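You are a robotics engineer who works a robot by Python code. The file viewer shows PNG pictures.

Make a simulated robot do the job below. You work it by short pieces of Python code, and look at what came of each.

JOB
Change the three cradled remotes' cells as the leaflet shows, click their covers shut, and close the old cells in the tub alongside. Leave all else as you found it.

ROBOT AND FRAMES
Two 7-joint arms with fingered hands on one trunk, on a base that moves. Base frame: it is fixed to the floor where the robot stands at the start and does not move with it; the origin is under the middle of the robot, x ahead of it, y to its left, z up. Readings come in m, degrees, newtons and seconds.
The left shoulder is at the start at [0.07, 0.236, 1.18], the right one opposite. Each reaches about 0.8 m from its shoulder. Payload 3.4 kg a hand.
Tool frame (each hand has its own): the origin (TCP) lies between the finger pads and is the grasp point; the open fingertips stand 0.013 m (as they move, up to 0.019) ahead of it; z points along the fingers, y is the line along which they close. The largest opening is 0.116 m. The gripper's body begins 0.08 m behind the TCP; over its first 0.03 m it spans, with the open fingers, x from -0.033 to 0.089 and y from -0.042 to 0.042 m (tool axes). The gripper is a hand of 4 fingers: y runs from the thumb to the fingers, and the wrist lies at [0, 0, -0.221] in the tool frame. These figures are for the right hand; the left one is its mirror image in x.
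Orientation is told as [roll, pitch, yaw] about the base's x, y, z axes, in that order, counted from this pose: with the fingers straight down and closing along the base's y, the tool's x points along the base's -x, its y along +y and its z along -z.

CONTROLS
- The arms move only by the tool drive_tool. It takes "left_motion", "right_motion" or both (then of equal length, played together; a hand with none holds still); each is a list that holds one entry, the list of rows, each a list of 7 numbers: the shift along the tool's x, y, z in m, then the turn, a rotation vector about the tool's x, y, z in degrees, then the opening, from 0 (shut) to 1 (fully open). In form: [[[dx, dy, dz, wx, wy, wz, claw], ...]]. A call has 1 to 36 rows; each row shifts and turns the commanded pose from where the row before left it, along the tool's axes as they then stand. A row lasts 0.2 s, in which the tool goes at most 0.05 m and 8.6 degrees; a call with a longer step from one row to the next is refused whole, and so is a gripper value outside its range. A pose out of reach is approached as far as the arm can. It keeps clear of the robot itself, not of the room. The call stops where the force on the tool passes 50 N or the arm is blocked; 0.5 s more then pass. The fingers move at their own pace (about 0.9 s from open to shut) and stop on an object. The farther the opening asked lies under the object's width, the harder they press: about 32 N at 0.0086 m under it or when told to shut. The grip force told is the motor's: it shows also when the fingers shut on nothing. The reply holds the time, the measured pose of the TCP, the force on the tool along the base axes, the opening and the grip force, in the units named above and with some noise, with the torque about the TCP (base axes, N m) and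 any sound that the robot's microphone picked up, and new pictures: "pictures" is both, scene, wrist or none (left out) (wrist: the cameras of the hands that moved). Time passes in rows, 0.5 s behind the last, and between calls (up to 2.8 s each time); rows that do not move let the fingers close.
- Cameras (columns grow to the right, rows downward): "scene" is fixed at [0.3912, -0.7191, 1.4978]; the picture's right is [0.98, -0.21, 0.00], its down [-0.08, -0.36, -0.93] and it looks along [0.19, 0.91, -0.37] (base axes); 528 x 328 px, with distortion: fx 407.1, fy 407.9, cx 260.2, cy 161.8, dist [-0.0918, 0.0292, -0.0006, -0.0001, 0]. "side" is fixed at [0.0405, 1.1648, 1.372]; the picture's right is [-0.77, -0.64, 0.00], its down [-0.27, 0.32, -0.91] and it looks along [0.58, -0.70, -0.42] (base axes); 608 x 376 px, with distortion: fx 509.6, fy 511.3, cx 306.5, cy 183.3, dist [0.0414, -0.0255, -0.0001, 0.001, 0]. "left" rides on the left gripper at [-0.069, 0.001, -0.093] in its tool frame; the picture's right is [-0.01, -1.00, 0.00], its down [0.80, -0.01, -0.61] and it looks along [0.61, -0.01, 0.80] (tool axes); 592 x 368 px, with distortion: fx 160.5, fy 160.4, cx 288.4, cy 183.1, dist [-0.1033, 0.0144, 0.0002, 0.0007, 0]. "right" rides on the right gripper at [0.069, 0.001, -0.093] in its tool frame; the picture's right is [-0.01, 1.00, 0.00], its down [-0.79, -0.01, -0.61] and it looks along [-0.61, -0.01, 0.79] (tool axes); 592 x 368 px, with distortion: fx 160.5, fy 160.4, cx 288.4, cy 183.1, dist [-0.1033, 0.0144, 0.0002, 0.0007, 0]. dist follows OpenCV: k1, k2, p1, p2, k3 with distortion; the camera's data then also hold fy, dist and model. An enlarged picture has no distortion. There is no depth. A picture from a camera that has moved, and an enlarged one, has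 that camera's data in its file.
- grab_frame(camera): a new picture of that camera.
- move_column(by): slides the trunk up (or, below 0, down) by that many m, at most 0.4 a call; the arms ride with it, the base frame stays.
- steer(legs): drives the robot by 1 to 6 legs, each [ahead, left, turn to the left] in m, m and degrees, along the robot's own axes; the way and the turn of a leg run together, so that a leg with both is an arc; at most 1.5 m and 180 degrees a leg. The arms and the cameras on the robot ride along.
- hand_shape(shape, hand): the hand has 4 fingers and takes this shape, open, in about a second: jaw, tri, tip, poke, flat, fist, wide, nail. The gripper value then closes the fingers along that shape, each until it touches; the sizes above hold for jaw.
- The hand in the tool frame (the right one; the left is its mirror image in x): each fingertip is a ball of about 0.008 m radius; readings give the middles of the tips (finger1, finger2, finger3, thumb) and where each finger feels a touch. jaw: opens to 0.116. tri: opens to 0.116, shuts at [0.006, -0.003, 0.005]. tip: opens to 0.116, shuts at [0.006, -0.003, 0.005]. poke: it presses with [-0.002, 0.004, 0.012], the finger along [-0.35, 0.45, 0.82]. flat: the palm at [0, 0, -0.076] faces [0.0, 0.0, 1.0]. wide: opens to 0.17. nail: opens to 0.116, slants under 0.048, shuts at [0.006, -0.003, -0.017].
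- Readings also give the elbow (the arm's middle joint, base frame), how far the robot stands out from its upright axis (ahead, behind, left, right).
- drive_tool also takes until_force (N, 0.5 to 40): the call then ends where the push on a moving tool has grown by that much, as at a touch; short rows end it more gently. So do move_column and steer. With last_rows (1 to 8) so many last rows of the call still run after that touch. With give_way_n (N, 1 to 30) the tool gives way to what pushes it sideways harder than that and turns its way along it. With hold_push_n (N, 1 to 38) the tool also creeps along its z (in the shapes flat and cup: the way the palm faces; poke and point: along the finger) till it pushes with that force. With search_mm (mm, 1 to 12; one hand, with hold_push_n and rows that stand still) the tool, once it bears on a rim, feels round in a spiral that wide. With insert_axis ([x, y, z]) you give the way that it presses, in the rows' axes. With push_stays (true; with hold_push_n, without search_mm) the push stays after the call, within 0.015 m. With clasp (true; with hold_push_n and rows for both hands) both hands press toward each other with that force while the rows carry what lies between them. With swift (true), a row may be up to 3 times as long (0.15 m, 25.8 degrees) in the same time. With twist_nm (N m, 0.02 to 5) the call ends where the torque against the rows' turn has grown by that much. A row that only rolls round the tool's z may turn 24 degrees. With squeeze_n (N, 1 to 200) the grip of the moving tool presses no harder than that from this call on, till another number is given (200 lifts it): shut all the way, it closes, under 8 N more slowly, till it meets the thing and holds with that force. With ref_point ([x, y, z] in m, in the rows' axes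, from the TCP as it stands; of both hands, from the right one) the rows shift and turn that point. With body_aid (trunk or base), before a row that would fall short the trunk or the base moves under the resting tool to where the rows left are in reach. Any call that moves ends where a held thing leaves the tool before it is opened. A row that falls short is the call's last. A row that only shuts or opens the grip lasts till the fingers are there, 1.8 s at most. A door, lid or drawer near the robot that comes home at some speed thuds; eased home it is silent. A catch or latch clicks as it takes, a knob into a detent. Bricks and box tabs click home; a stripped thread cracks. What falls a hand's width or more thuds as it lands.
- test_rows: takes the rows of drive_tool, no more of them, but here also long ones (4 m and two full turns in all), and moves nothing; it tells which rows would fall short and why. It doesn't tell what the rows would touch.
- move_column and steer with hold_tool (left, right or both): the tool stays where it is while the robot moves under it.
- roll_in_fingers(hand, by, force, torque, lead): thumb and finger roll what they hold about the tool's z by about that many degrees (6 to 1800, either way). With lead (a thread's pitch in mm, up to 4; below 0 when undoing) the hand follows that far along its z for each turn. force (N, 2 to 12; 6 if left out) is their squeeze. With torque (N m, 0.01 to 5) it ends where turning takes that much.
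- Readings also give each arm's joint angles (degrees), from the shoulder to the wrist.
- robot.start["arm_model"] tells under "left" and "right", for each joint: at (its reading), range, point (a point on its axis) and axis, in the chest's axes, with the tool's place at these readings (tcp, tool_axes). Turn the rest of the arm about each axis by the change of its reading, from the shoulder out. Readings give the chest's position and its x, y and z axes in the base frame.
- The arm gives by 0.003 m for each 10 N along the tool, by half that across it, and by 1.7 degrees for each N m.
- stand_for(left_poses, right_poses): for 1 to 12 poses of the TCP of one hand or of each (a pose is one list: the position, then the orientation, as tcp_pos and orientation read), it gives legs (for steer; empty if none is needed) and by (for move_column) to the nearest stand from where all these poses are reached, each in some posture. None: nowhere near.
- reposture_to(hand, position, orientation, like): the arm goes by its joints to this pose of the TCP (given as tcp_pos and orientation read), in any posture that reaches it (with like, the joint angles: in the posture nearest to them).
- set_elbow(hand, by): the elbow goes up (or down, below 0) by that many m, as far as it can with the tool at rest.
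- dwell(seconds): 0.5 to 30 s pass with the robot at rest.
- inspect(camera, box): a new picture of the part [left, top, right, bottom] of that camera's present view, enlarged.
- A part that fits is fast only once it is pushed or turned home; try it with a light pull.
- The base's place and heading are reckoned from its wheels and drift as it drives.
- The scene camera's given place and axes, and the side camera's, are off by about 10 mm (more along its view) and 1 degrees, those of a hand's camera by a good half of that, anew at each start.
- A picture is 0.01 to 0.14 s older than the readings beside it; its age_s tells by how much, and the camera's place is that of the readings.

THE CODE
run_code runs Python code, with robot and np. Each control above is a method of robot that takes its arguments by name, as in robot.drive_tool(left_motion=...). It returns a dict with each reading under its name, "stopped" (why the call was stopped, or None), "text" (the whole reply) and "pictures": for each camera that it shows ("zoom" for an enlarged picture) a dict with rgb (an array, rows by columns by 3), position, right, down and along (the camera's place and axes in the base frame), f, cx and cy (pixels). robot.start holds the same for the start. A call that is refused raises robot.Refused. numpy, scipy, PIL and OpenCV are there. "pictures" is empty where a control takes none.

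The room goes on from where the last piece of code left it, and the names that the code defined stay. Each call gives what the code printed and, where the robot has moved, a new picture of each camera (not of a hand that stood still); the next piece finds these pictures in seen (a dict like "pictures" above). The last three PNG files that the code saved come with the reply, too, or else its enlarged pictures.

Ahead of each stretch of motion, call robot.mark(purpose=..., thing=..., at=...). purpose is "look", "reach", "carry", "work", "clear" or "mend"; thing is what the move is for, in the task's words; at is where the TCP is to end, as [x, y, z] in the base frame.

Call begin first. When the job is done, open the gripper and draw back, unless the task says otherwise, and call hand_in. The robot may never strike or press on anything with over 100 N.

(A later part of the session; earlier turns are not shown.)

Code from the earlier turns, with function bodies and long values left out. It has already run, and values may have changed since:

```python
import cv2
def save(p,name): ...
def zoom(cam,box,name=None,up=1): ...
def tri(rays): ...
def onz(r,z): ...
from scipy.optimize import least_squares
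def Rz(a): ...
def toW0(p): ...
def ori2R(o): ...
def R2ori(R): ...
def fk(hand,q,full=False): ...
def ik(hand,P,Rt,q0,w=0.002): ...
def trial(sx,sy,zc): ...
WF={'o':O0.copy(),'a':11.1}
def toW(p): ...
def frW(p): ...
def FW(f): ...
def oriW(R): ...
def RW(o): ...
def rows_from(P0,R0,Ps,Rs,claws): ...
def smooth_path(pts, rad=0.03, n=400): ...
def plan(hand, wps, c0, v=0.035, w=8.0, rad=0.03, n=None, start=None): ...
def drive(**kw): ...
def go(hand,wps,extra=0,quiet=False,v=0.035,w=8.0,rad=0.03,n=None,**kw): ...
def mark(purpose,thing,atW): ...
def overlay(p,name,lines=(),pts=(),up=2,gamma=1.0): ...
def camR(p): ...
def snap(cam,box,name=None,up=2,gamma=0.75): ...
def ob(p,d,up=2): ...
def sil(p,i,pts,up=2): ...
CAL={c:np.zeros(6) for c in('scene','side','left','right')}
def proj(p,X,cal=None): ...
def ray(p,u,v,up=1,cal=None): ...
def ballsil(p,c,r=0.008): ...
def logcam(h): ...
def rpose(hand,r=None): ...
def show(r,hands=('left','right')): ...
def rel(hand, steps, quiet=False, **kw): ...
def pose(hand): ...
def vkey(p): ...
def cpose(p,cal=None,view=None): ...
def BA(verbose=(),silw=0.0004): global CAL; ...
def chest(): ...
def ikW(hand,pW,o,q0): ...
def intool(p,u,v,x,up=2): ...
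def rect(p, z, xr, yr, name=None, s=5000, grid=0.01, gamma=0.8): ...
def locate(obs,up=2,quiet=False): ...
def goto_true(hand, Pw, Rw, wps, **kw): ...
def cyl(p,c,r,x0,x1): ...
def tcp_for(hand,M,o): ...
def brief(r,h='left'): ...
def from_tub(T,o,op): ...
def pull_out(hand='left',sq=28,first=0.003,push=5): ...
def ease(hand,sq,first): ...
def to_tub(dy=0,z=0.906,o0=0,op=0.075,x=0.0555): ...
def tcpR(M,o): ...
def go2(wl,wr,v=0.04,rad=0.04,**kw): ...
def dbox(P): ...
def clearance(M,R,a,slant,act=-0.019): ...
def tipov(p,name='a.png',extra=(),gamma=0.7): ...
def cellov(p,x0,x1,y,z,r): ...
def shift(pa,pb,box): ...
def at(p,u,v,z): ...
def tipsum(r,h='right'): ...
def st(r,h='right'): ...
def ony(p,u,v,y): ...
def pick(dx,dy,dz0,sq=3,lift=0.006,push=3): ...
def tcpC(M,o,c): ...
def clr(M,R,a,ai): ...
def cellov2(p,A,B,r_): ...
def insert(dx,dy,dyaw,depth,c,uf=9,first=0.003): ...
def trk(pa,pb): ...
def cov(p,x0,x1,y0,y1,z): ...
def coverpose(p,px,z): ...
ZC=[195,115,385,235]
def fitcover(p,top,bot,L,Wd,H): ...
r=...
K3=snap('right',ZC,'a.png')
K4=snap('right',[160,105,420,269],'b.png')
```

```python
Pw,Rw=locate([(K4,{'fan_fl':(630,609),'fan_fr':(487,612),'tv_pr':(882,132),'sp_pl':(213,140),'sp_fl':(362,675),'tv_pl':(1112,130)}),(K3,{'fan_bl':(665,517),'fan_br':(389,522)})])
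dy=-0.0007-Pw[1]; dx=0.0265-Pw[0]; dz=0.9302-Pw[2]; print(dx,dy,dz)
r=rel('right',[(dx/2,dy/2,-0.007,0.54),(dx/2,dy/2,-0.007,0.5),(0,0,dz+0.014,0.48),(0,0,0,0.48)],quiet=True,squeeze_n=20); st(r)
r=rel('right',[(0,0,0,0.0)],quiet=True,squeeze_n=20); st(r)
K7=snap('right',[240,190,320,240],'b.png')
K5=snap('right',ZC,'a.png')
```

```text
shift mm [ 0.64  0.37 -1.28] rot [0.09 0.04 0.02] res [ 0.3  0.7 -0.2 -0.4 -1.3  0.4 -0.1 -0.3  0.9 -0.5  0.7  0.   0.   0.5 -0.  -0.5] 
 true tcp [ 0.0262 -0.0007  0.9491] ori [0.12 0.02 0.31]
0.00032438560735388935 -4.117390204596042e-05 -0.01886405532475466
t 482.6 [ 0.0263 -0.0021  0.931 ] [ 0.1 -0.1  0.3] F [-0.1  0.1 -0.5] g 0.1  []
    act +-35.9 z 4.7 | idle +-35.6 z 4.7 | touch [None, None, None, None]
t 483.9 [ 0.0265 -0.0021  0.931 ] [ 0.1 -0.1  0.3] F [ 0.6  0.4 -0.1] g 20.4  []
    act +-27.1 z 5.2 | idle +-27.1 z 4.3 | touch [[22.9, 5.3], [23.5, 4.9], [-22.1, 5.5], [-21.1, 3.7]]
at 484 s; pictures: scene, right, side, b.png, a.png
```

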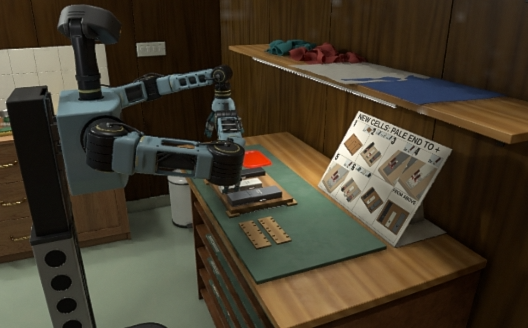

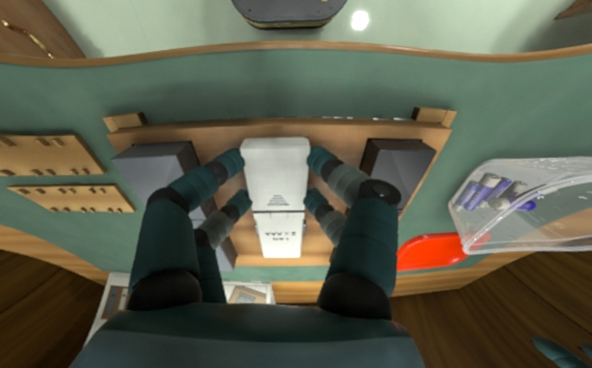

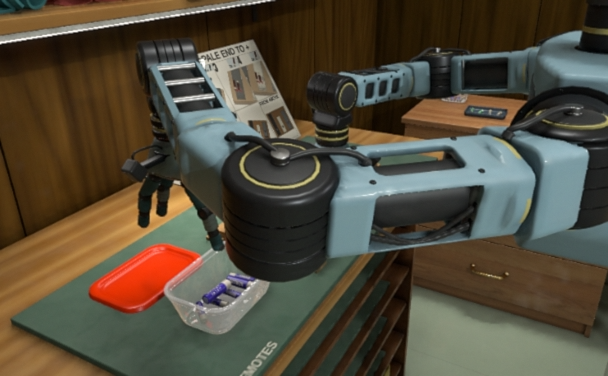

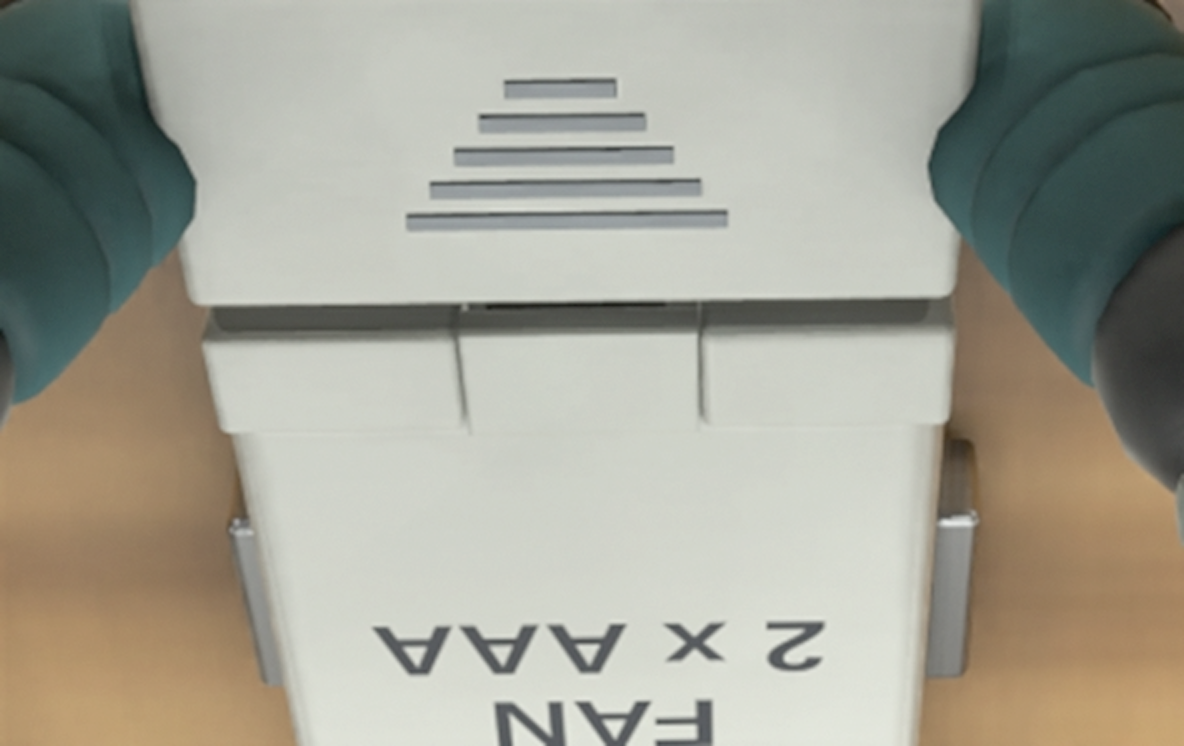

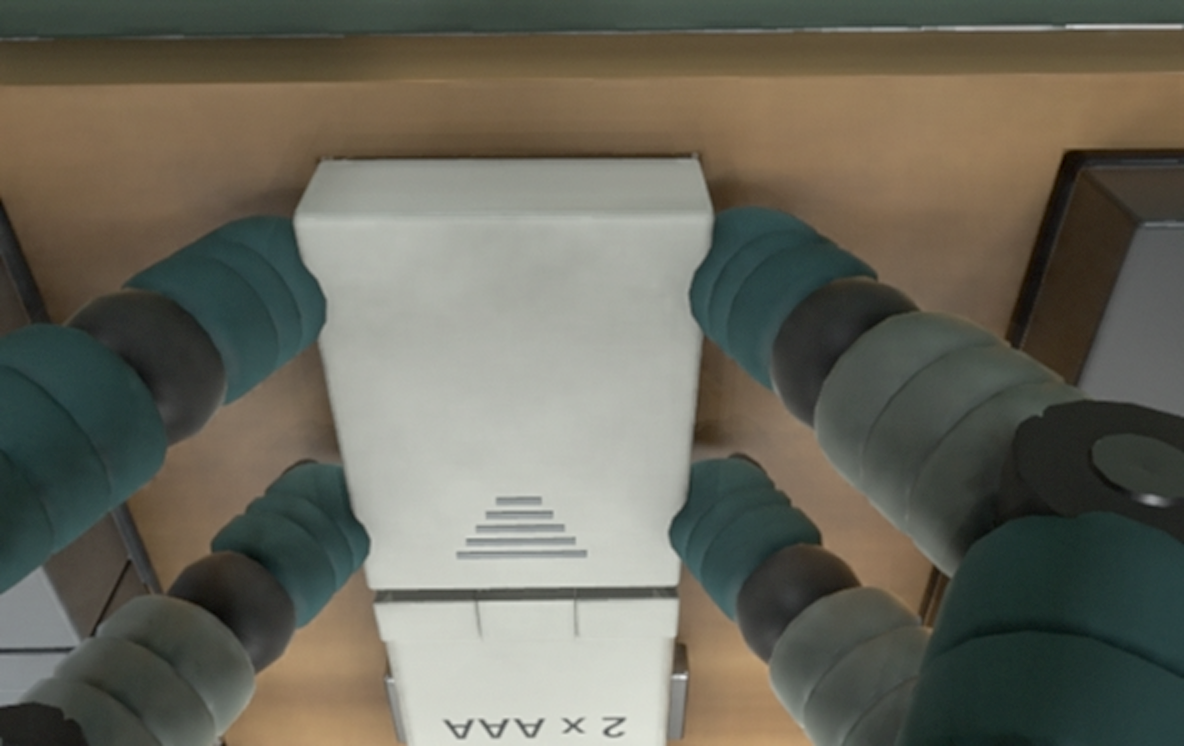

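```python
mark('mend','fan remote cover',(0.029,-0.002,0.9305))
r=rel('right',[(0.001,0,-0.0004),(0.001,0,-0.0003)]+[(0.001,0,0)]*3+[(0.0005,0,0),(0,0,0)],quiet=True,until_force=12); st(r)
K7=snap('right',[240,190,320,240],'b.png')
```

```text
t 485.5 [ 0.0285 -0.0019  0.9312] [0.1 0.  0.5] F [-10.2  -0.5   0.7] g 20.3  ['heard: snap']
    act +-27.1 z 5.2 | idle +-27.1 z 4.3 | touch [[22.8, 4.9], [22.9, 4.7], [-22.1, 5.3], [-20.9, 3.6]]
at 486 s; pictures: scene, side, b.png
```

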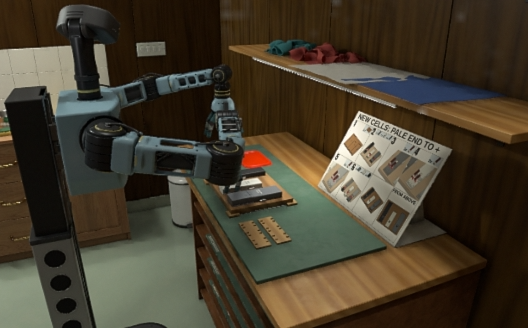

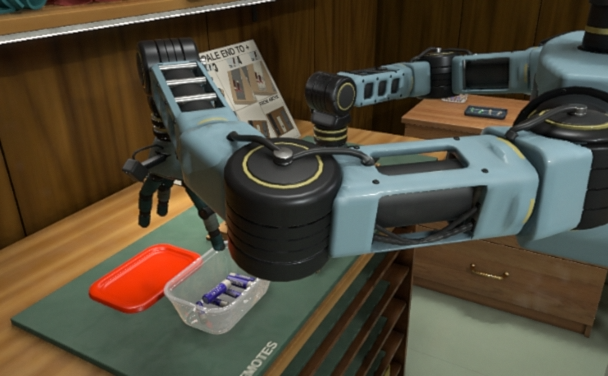

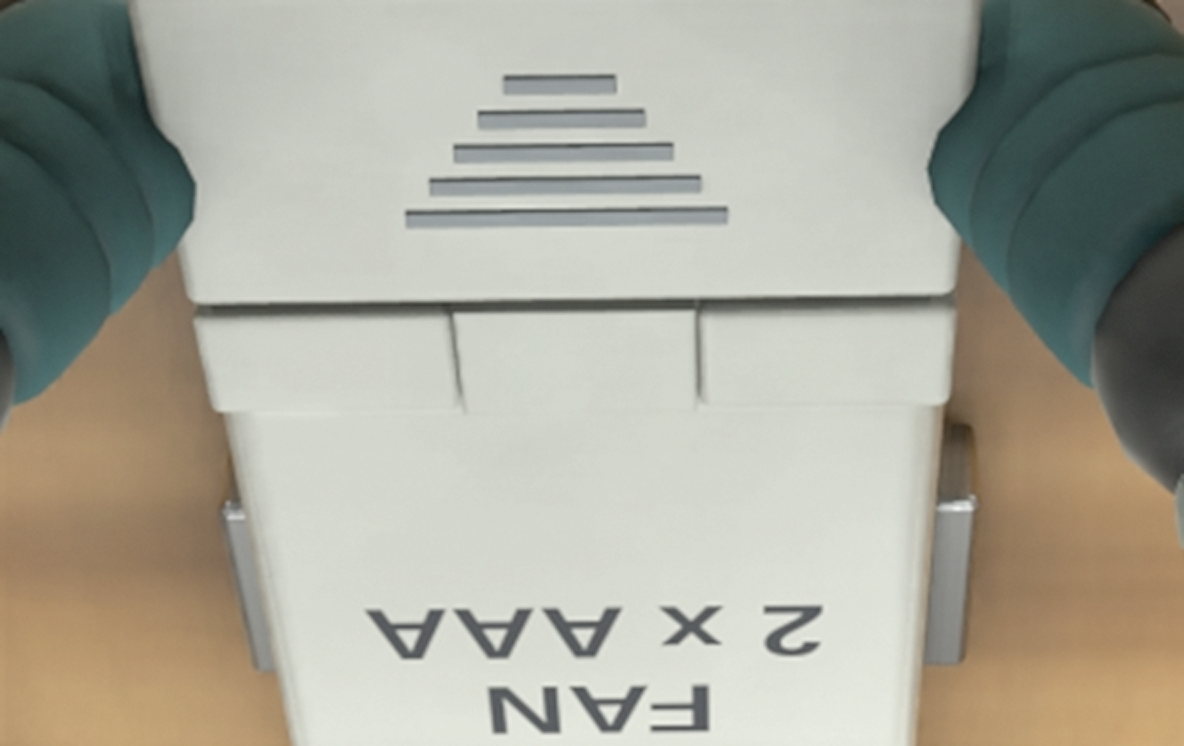

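```python
mark('work','fan remote cover',(0.0275,-0.002,0.931))
r=rel('right',[(-0.0018,0,0),(-0.0018,0,0),(-0.0014,0,0),(0,0,0),(0,0,0)],quiet=True); st(r)
K7=snap('right',[240,190,320,240],'b.png')
```

```text
t 486.6 [ 0.0287 -0.0021  0.931 ] [ 0.2 -0.2  0.4] F [ 1.4 -1.7  2. ] g 20.0  []
    act +-27.1 z 5.2 | idle +-27.1 z 4.3 | touch [[22.7, 5.0], [23.1, 3.9], [-22.3, 4.8], [-22.9, 4.3]]
at 487 s; pictures: scene, side, b.png
```

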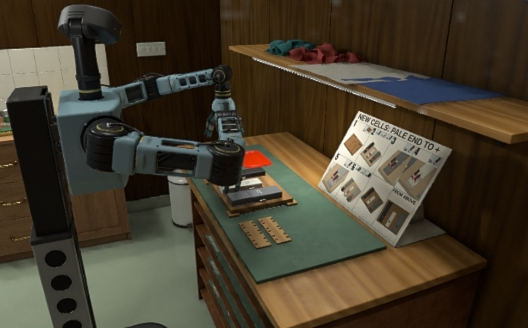

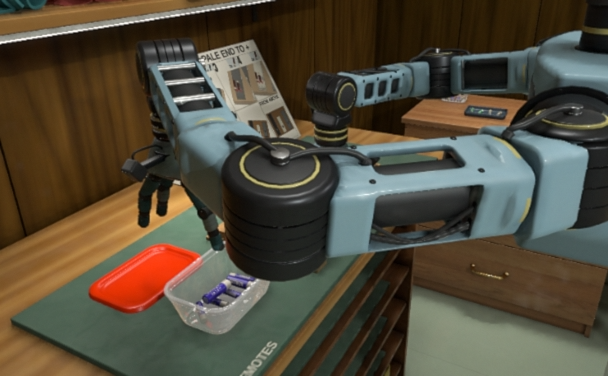

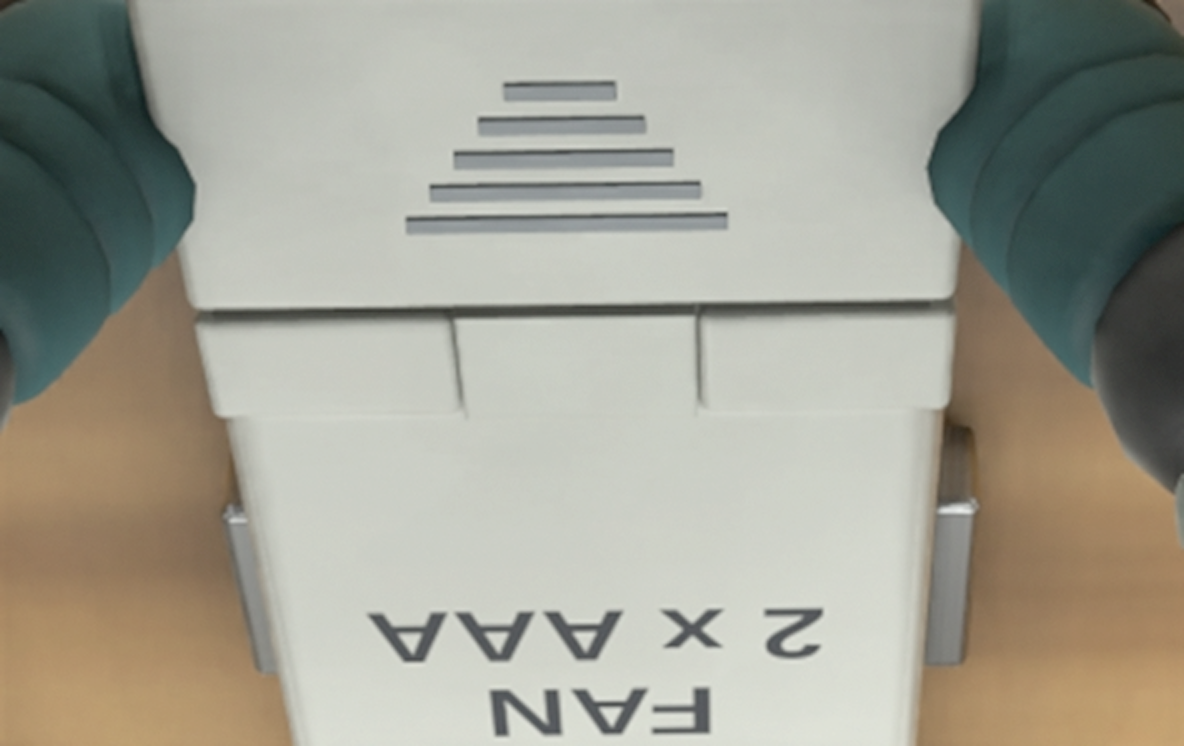

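```python
mark('clear','fan remote cover',(0.02,-0.002,0.985))
r=rel('right',[(0.001,0,0,0.0),(0,0,0,0.0),(0,0,0,0.54),(0,0,0.001,0.54),(0,0,0.012,0.54),(-0.002,0,0.022,0.7),(-0.004,0,0.02,0.9)],quiet=True); st(r)
K4=snap('right',[180,85,400,225],'a.png')
TL=snap('left',[170,55,400,195],'b.png')
TS=snap('side',[70,220,290,355],'c.png')
```

```text
t 489.4 [ 0.0233 -0.0019  0.9854] [ 0.2 -0.1  0.3] F [ 0.7 -1.  -0.9] g 0.0  []
    act +-59.8 z 4.8 | idle +-59.9 z 5.2 | touch [None, None, None, None]
at 489 s; pictures: scene, right, side, a.png, b.png, c.png
```

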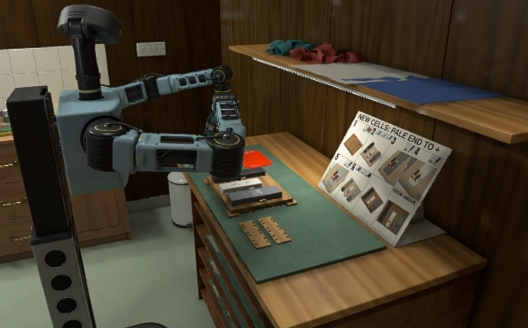

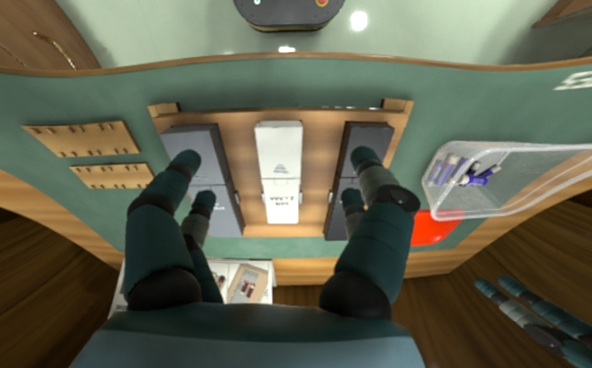

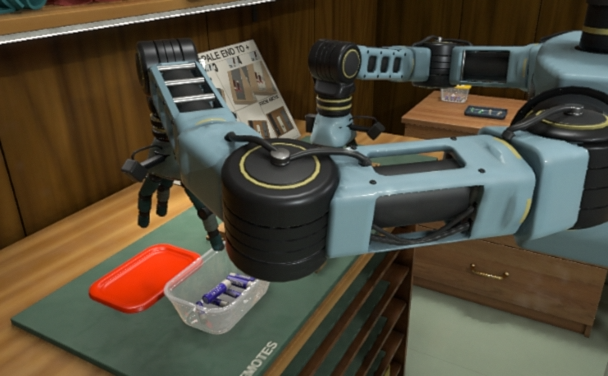

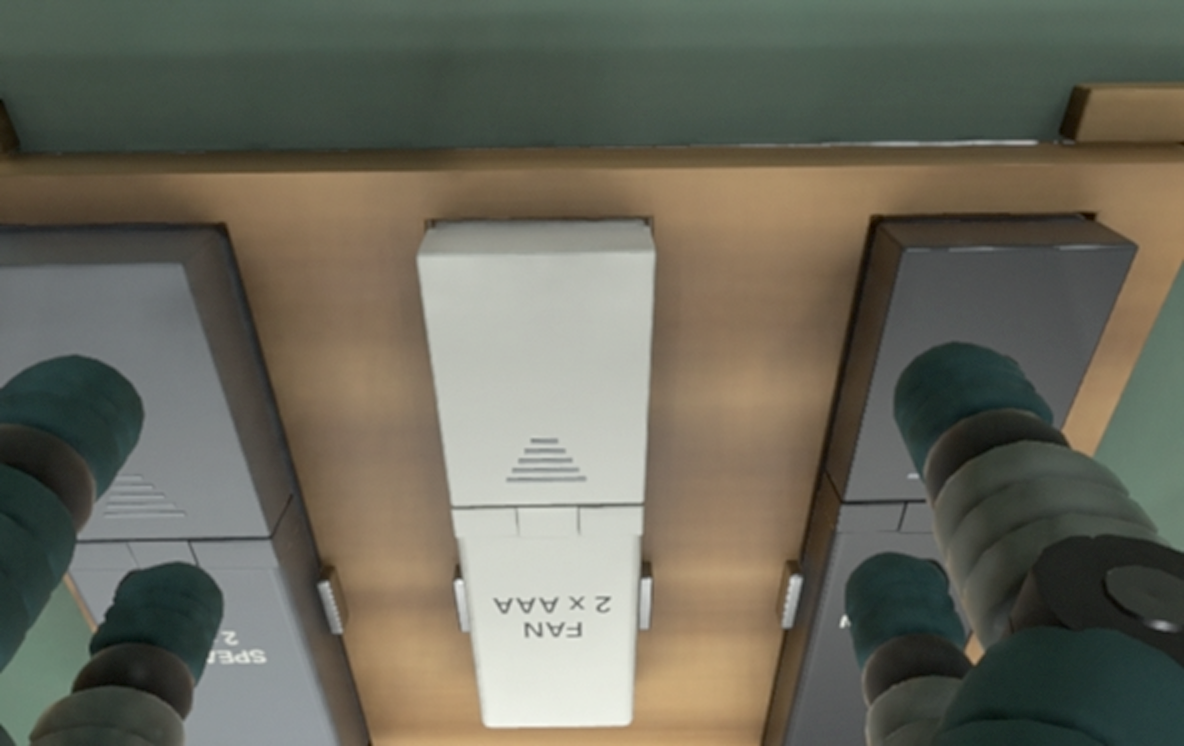

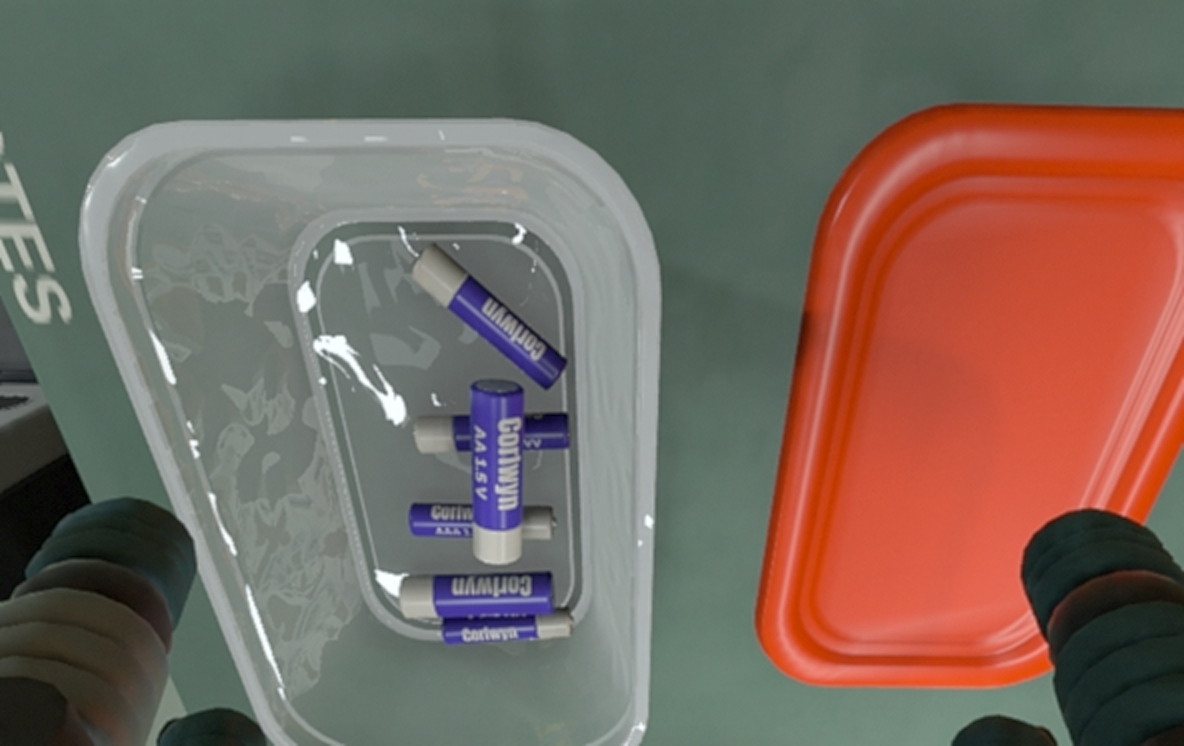

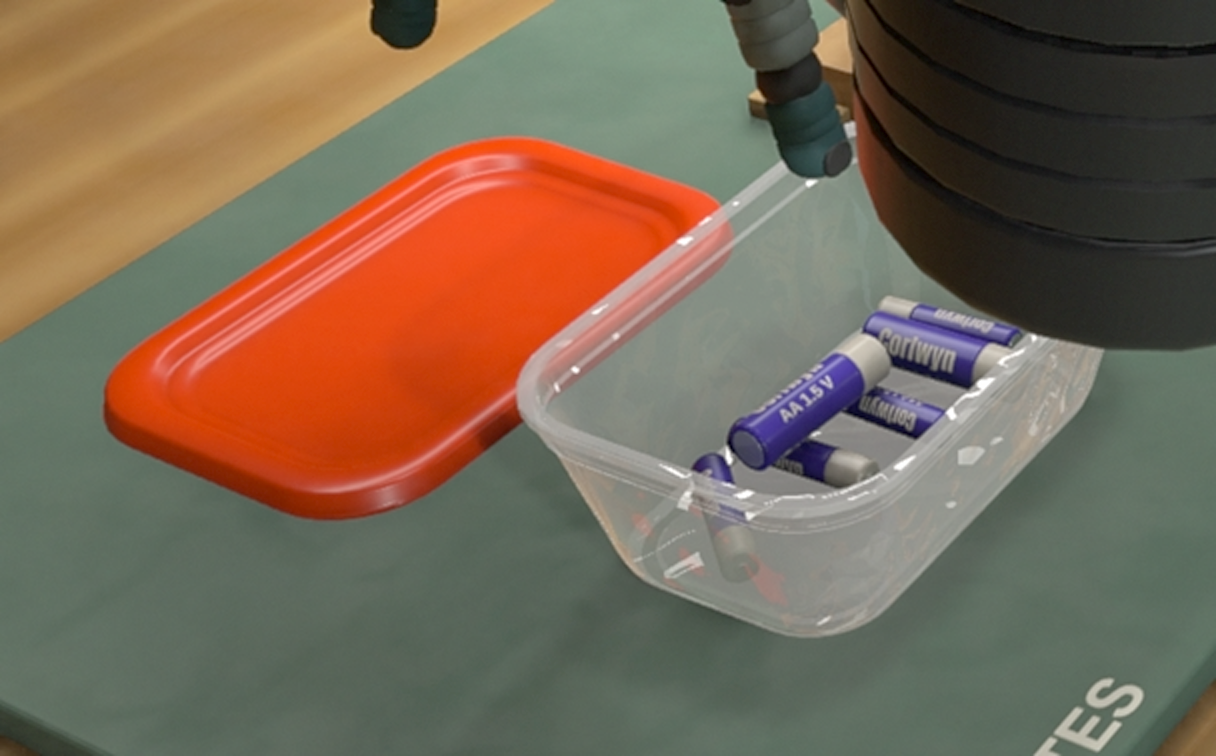

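```python
TL1=snap('left',[150,50,440,230],'a.png')
TL2=snap('left',[215,185,365,278],'b.png')
TR1=snap('right',[400,120,592,240],'c.png')
print(CAL.keys())
```

```text
dict_keys(['scene', 'side', 'left', 'right'])
at 489 s; pictures: a.png, b.png, c.png
```

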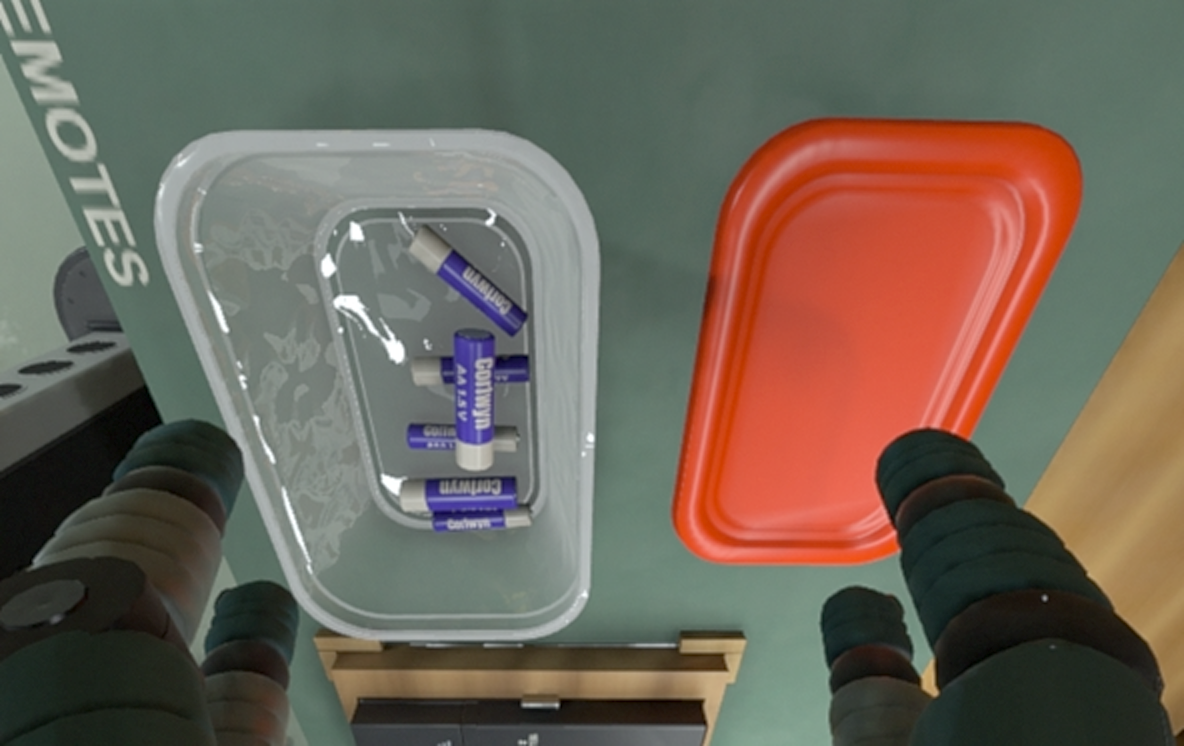

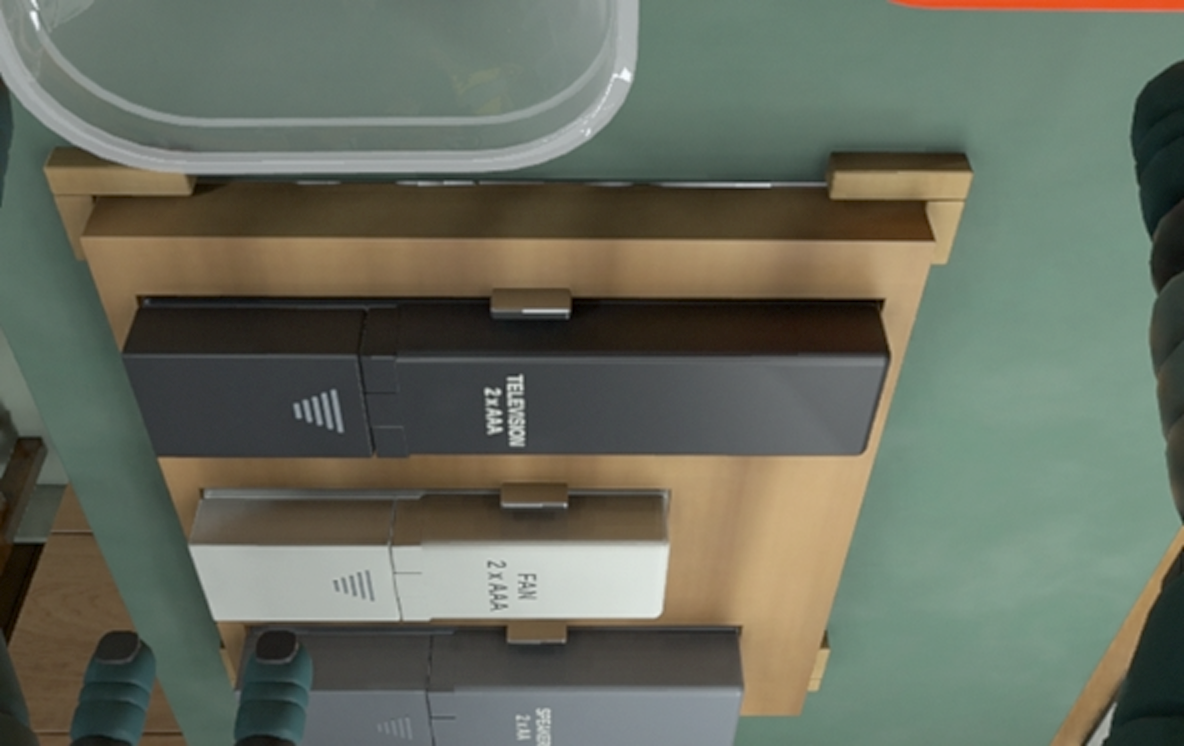

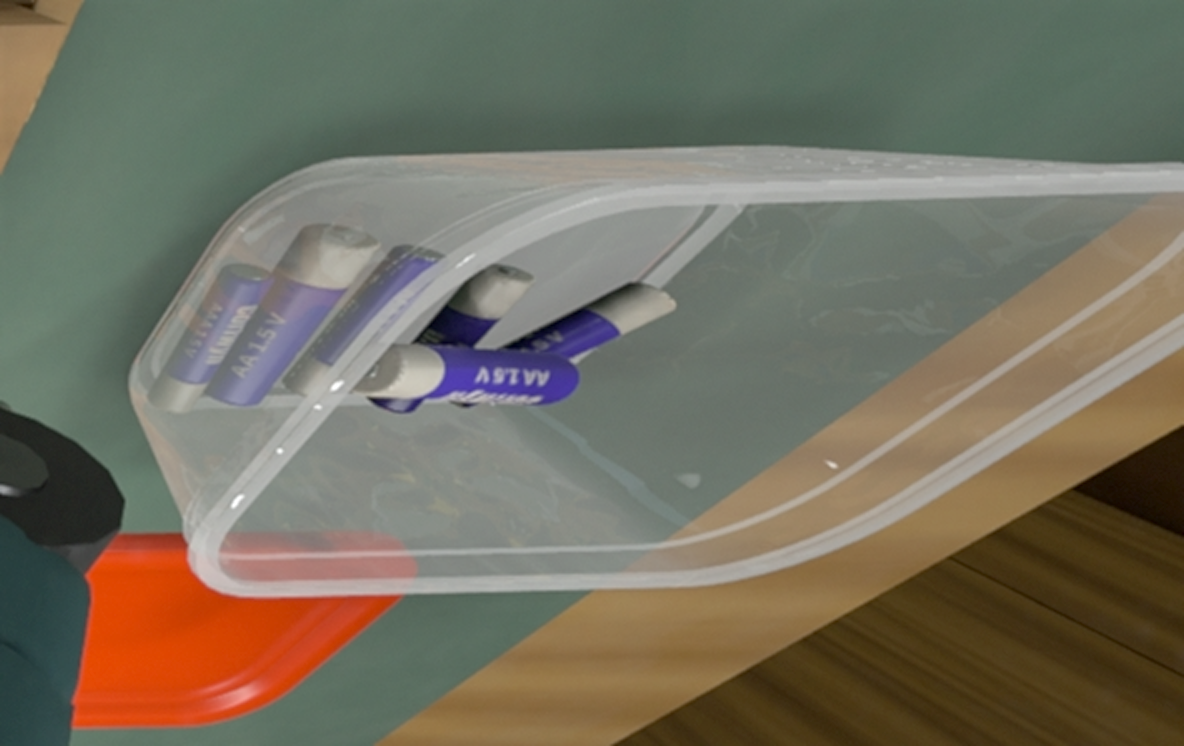

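```python
locate([(TL2,{'cr_nl':(82,238),'cr_fl':(934,241),'tv_pl':(138,297),'fan_pl':(203,490),'tv_nl':(122,353),'tv_fl':(889,356),'fan_fl':(669,543),'fan_fr':(661,617),'cr_fr':(801,715),'fan_nl':(189,545)})])
for q in (TL,TL1): cpose(q)
print(TL['vk'],TL1['vk'],TL2['vk'])
locate([(K4,{'fan_fl':(632,724),'fan_fr':(483,727),'tv_pr':(872,216),'sp_pl':(225,224),'tv_pl':(1096,213),'fan_nl':(656,252),'fan_nr':(417,256),'tv_nl':(1137,246)})])
cpose(TR1); print(TR1['vk'],K4['vk'])
def rr(cx,cy,yaw,a,b,r,z,n=14):
    pts=[]
    for k,(sx,sy) in enumerate([(1,1),(-1,1),(-1,-1),(1,-1)]):
        t=np.radians(np.linspace(90*k,90*k+90,n)); pts.append(np.c_[sx*(a-r)+r*np.cos(t),sy*(b-r)+r*np.sin(t)])
    p=np.vstack(pts); p=np.vstack([p,p[:1]]); P=np.c_[p,np.zeros(len(p))]@Rz(yaw).T+[cx,cy,z]
    return P
def Wb(P): return np.asarray(P)@Rz(WF['a']).T+WF['o']
def pxs(p,P): return (proj(p,Wb(P))+0.5)*2-0.5
def hullsd(Q,pts):
    h=cv2.convexHull((Q*16).astype(np.float32))
    return np.array([cv2.pointPolygonTest(h,(float(u*16),float(v*16)),True)/16 for u,v in pts])
# tub rim silhouettes
tubobs=[(TL1,[(230,129),(350,129),(470,129),(530,142),(575,183),(597,235),(599,300),(596,430),(592,560),(585,606),(545,636),(470,640),(390,640),(340,629),(300,596),(265,530),(200,385),(165,285),(154,215),(165,170),(190,141)]),
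        (TR1,[(186,540),(200,580),(240,597),(450,594),(680,588),(780,570),(900,505),(1050,418),(1170,352)]),
        (TS,[(517,395),(530,358),(600,305),(700,226),(775,166)])]
def ftub(x):
    res=[]
    P=np.vstack([rr(*x[:6],x[6]),rr(*x[:6],x[6]-0.004)])
    for p,pts in tubobs: res+=list(hullsd(pxs(p,P),pts))
    return np.array(res)
s=least_squares(ftub,[0.0645,0.2775,0,0.056,0.0815,0.025,0.951],x_scale=[.001,.001,1,.001,.001,.001,.001],diff_step=None,loss='soft_l1',jac='3-point',method='trf') 
def numfit(f,x0,steps,it=30):
    x=np.array(x0,float); steps=np.array(steps,float)
    for i in range(it):
        r0=f(x); J=np.array([(f(x+np.eye(len(x))[k]*steps[k])-f(x-np.eye(len(x))[k]*steps[k]))/2 for k in range(len(x))]).T
        w=1/np.sqrt(1+(r0/2)**2)**0.5
        d=np.linalg.lstsq(np.vstack([J*w[:,None],np.eye(len(x))*0.02]),np.r_[-r0*w,np.zeros(len(x))],rcond=None)[0]; x+=d*steps
    return x,f(x)
TUB,res=numfit(ftub,[0.0645,0.2775,0,0.056,0.0815,0.025,0.951],[.0002,.0002,.1,.0002,.0002,.0002,.0002]); print(TUB.round(4),res.round(1))
for p,nm in ((TL1,'a.png'),(TR1,'b.png'),(TS,'c.png')):
    overlay(p,nm,lines=[proj(p,Wb(rr(*TUB))),proj(p,Wb(rr(*TUB[:6],TUB[6]-0.004)))],gamma=0.75)
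```

```text
shift mm [-3.16  0.96  0.91] rot [ 0.33  0.01 -0.27] res [-0.2  0.1  2.1 -0.6  0.  -1.1 -0.7 -1.4  0.   1.6 -0.1  0.9 -1.2  1.2 -1.2  0.  -0.1 -2.3  1.   0.3] 
 true tcp [0.1089 0.2912 1.0241] ori [-0.13 -0.1  89.81]
('left', (np.float64(0.556), np.float64(0.845), np.float64(1.117))) ('left', (np.float64(0.556), np.float64(0.845), np.float64(1.117))) ('left', (np.float64(0.556), np.float64(0.845), np.float64(1.117)))
shift mm [0.41 0.55 0.23] rot [ 0.06 -0.01  0.03] res [ 0.4  0.6  0.3 -0.3 -1.1 -0.2  0.6 -0.5 -0.1 -0.2 -0.4  0.2 -0.3  0.   0.8  0.5] 
 true tcp [ 0.0231 -0.0014  0.9853] ori [ 0.23 -0.04  0.25]
('right', (np.float64(0.471), np.float64(0.46), np.float64(1.079))) ('right', (np.float64(0.471), np.float64(0.46), np.float64(1.079)))
[0.0628 0.2767 0.9997 0.0569 0.0821 0.0298 0.9501] [-1.6  0.   1.2 -0.4 -0.7 -0.2  0.8 -0.   0.2 -0.9 -1.7 -0.9 -0.1  2.5  5.4 -0.3 -6.3 -1.4  2.4  0.9 -1.6  1.7 -1.5 -0.8 -1.1 -0.8 -3.5  8.6  4.  -3.   1.3
  0.   3.3  2.1  0.6]
at 489 s; pictures: a.png, b.png, c.png
```

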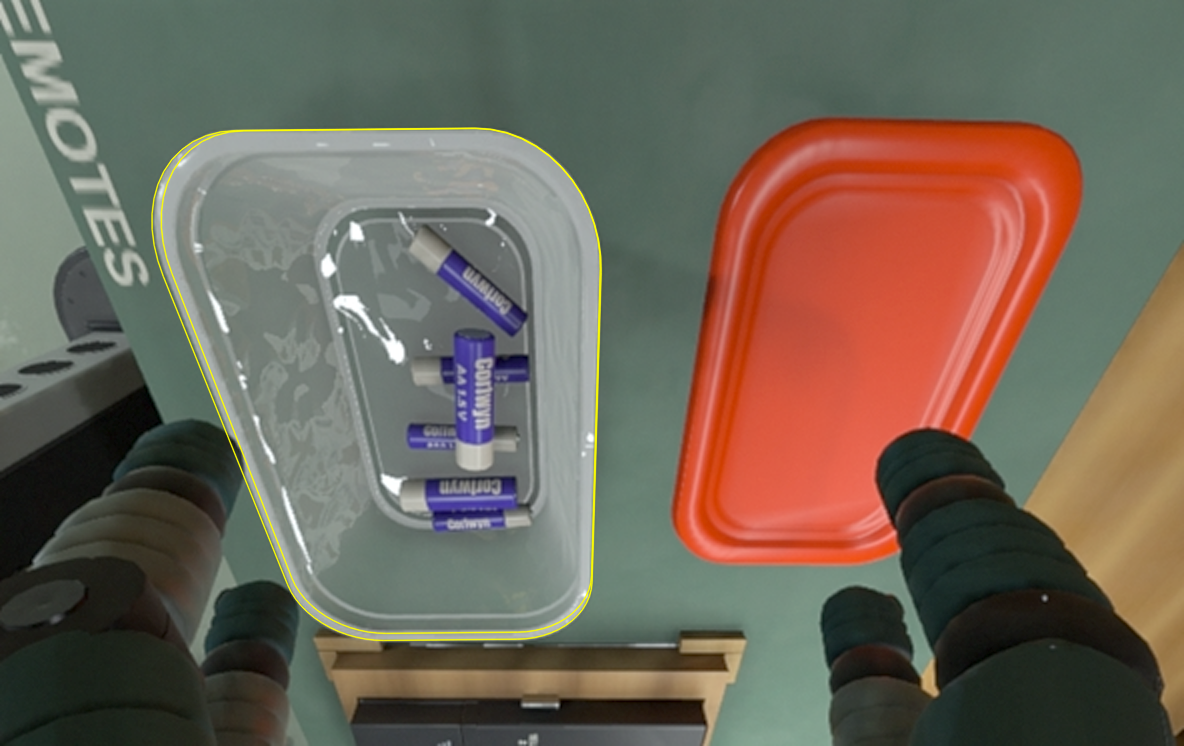

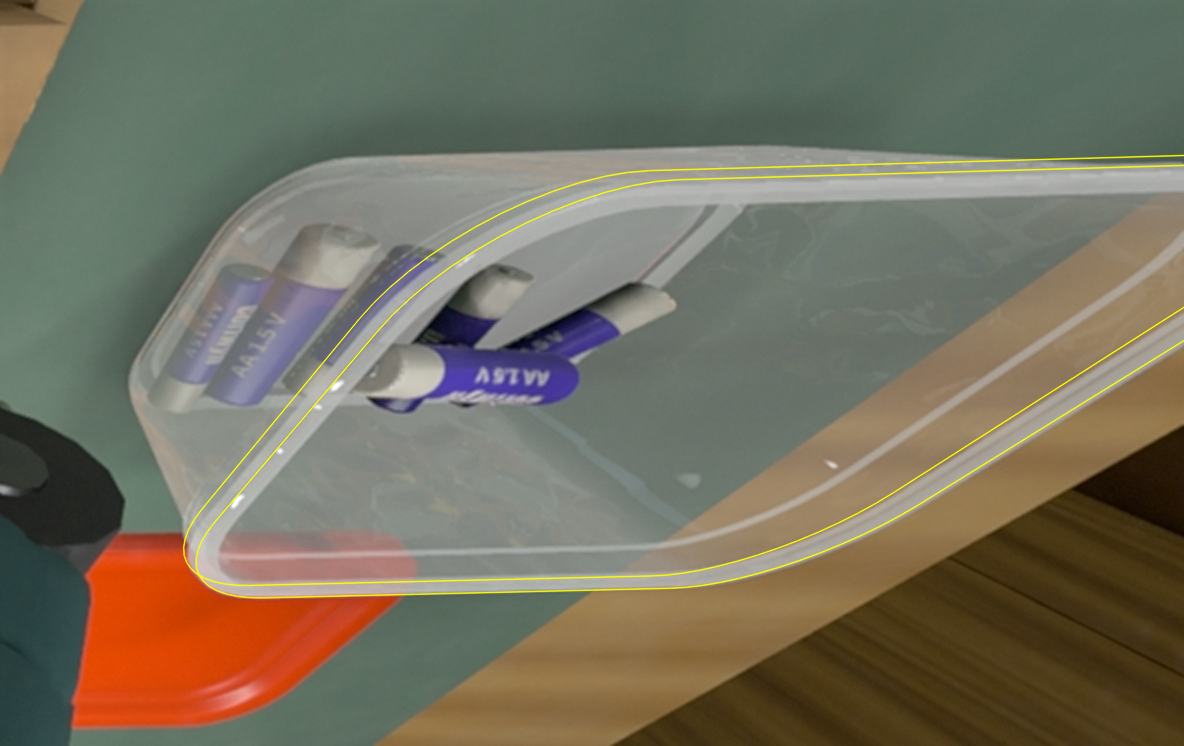

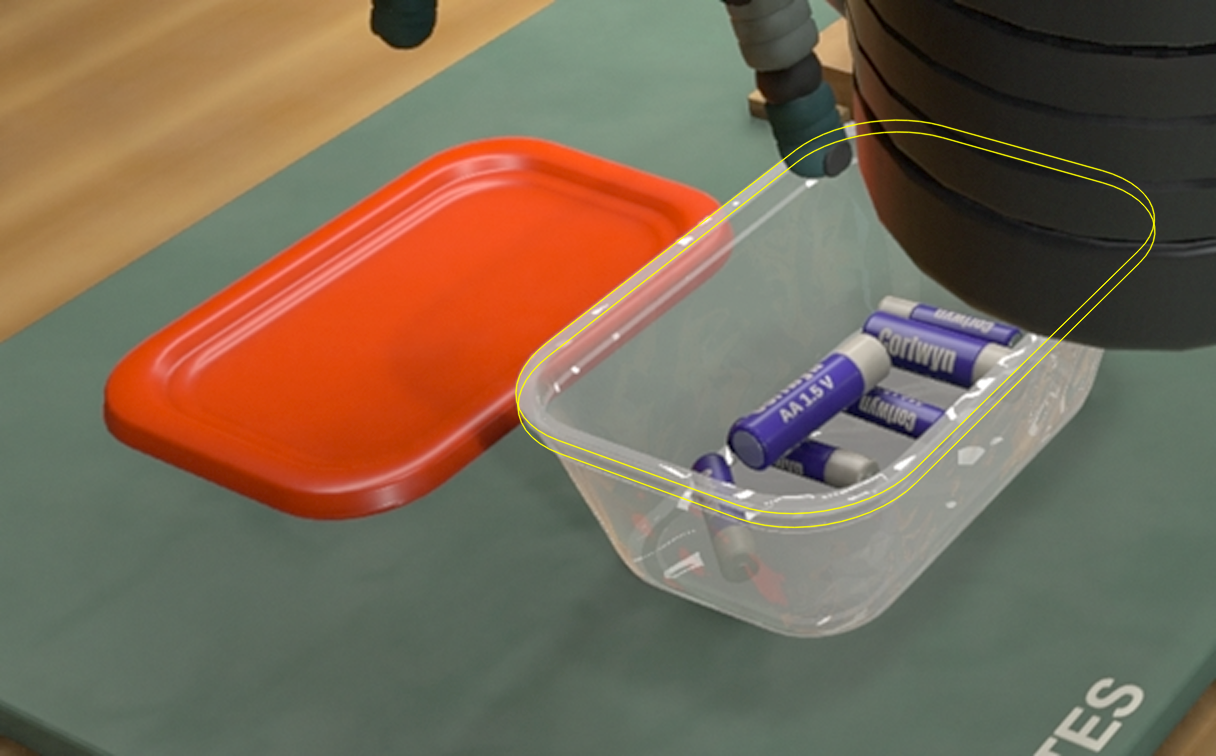

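```python
def redpts(p,keep,n=80):
    im=cv2.resize(p['rgb'],None,fx=2,fy=2,interpolation=cv2.INTER_CUBIC).astype(float)
    d=(im[...,0]-im[...,1])/(im[...,0]+im[...,1]+20)
    m=(cv2.GaussianBlur(d,(0,0),1.0)>0.27).astype(np.uint8)
    cs,_=cv2.findContours(m,cv2.RETR_EXTERNAL,cv2.CHAIN_APPROX_NONE); c=max(cs,key=cv2.contourArea)[:,0,:].astype(float)
    c=c[[keep(u,v) for u,v in c]]; return c[np.linspace(0,len(c)-1,n).astype(int)]
lidobs=[(TL1,redpts(TL1,lambda u,v: not(u>868 and v>420))),(TS,redpts(TS,lambda u,v: u<505 or v<195)),(TR1,redpts(TR1,lambda u,v: v>610 and u>90,20))]
def lidP(x,z0=0.8945,e=0.002):
    return np.vstack([rr(*x[:6],z0),rr(*x[:6],z0+x[6]-e),rr(x[0],x[1],x[2],x[3]-e,x[4]-e,x[5]-e,z0+x[6])])
def flid(x):
    res=[]
    for p,pts in lidobs: res+=list(hullsd(pxs(p,lidP(x)),pts))
    return np.array(res)
LID,res=numfit(flid,[0.215,0.282,0,0.058,0.083,0.03,0.010],[.0002,.0002,.1,.0002,.0002,.0002,.0002]); print(LID.round(4),res.round(0))
for p,nm in ((TL1,'a.png'),(TR1,'b.png'),(TS,'c.png')):
    overlay(p,nm,lines=[proj(p,Wb(rr(*LID[:6],0.8945))),proj(p,Wb(rr(*LID[:6],0.8945+LID[6]-0.002)))],gamma=0.75)
```

```text
[ 0.2189  0.2785 -0.1404  0.0588  0.0847  0.0303  0.0059] [-0. -0. -1. -1. -1. -1. -0. -0.  0.  1.  1.  1.  1.  2.  2.  1.  2.  1.  1.  0.  1.  1.  0.  0.  1.  0.  0.  0. -0.  0.  1.  2.  2.  1.  1.  1.  1.  1.  1.
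  1.  1.  1.  1.  0.  0.  1. -0.  0.  1. -0. -0.  0. -0. -0. -0. -1. -0. -0. -0.  0.  1.  1.  2.  3.  3.  2.  2.  2.  1.  1.  2.  1.  1.  0.  1.  1.  0.  0.
  1. -0. -1. -0. -0. -1. -0. -1. -1. -1. -0. -0. -1. -1. -1. -0. -1. -1. -0. -1. -1. -1. -0. -0. -1. -1. -1. -1. -1. -0. -1. -1.  1.  3.  3. -0. -0. -1. -1.
 -2. -2. -2. -2. -1. -2. -2. -2. -2. -2. -3. -3. -3. -3. -3. -3. -3. -3. -2. -2. -2. -2. -2. -1. -1. -1. -0.  0. -1. -1. -1. -1. -0. -1. -1. -1. -0. -1. -1.
 -1. -1. -1. -1.  1.  1.  1.  2.  1.  1.  1.  1.  1.  1.  1.  1.  1.  1.  1.  1.  0.  1.  0. -0.]
at 489 s; pictures: a.png, b.png, c.png
```

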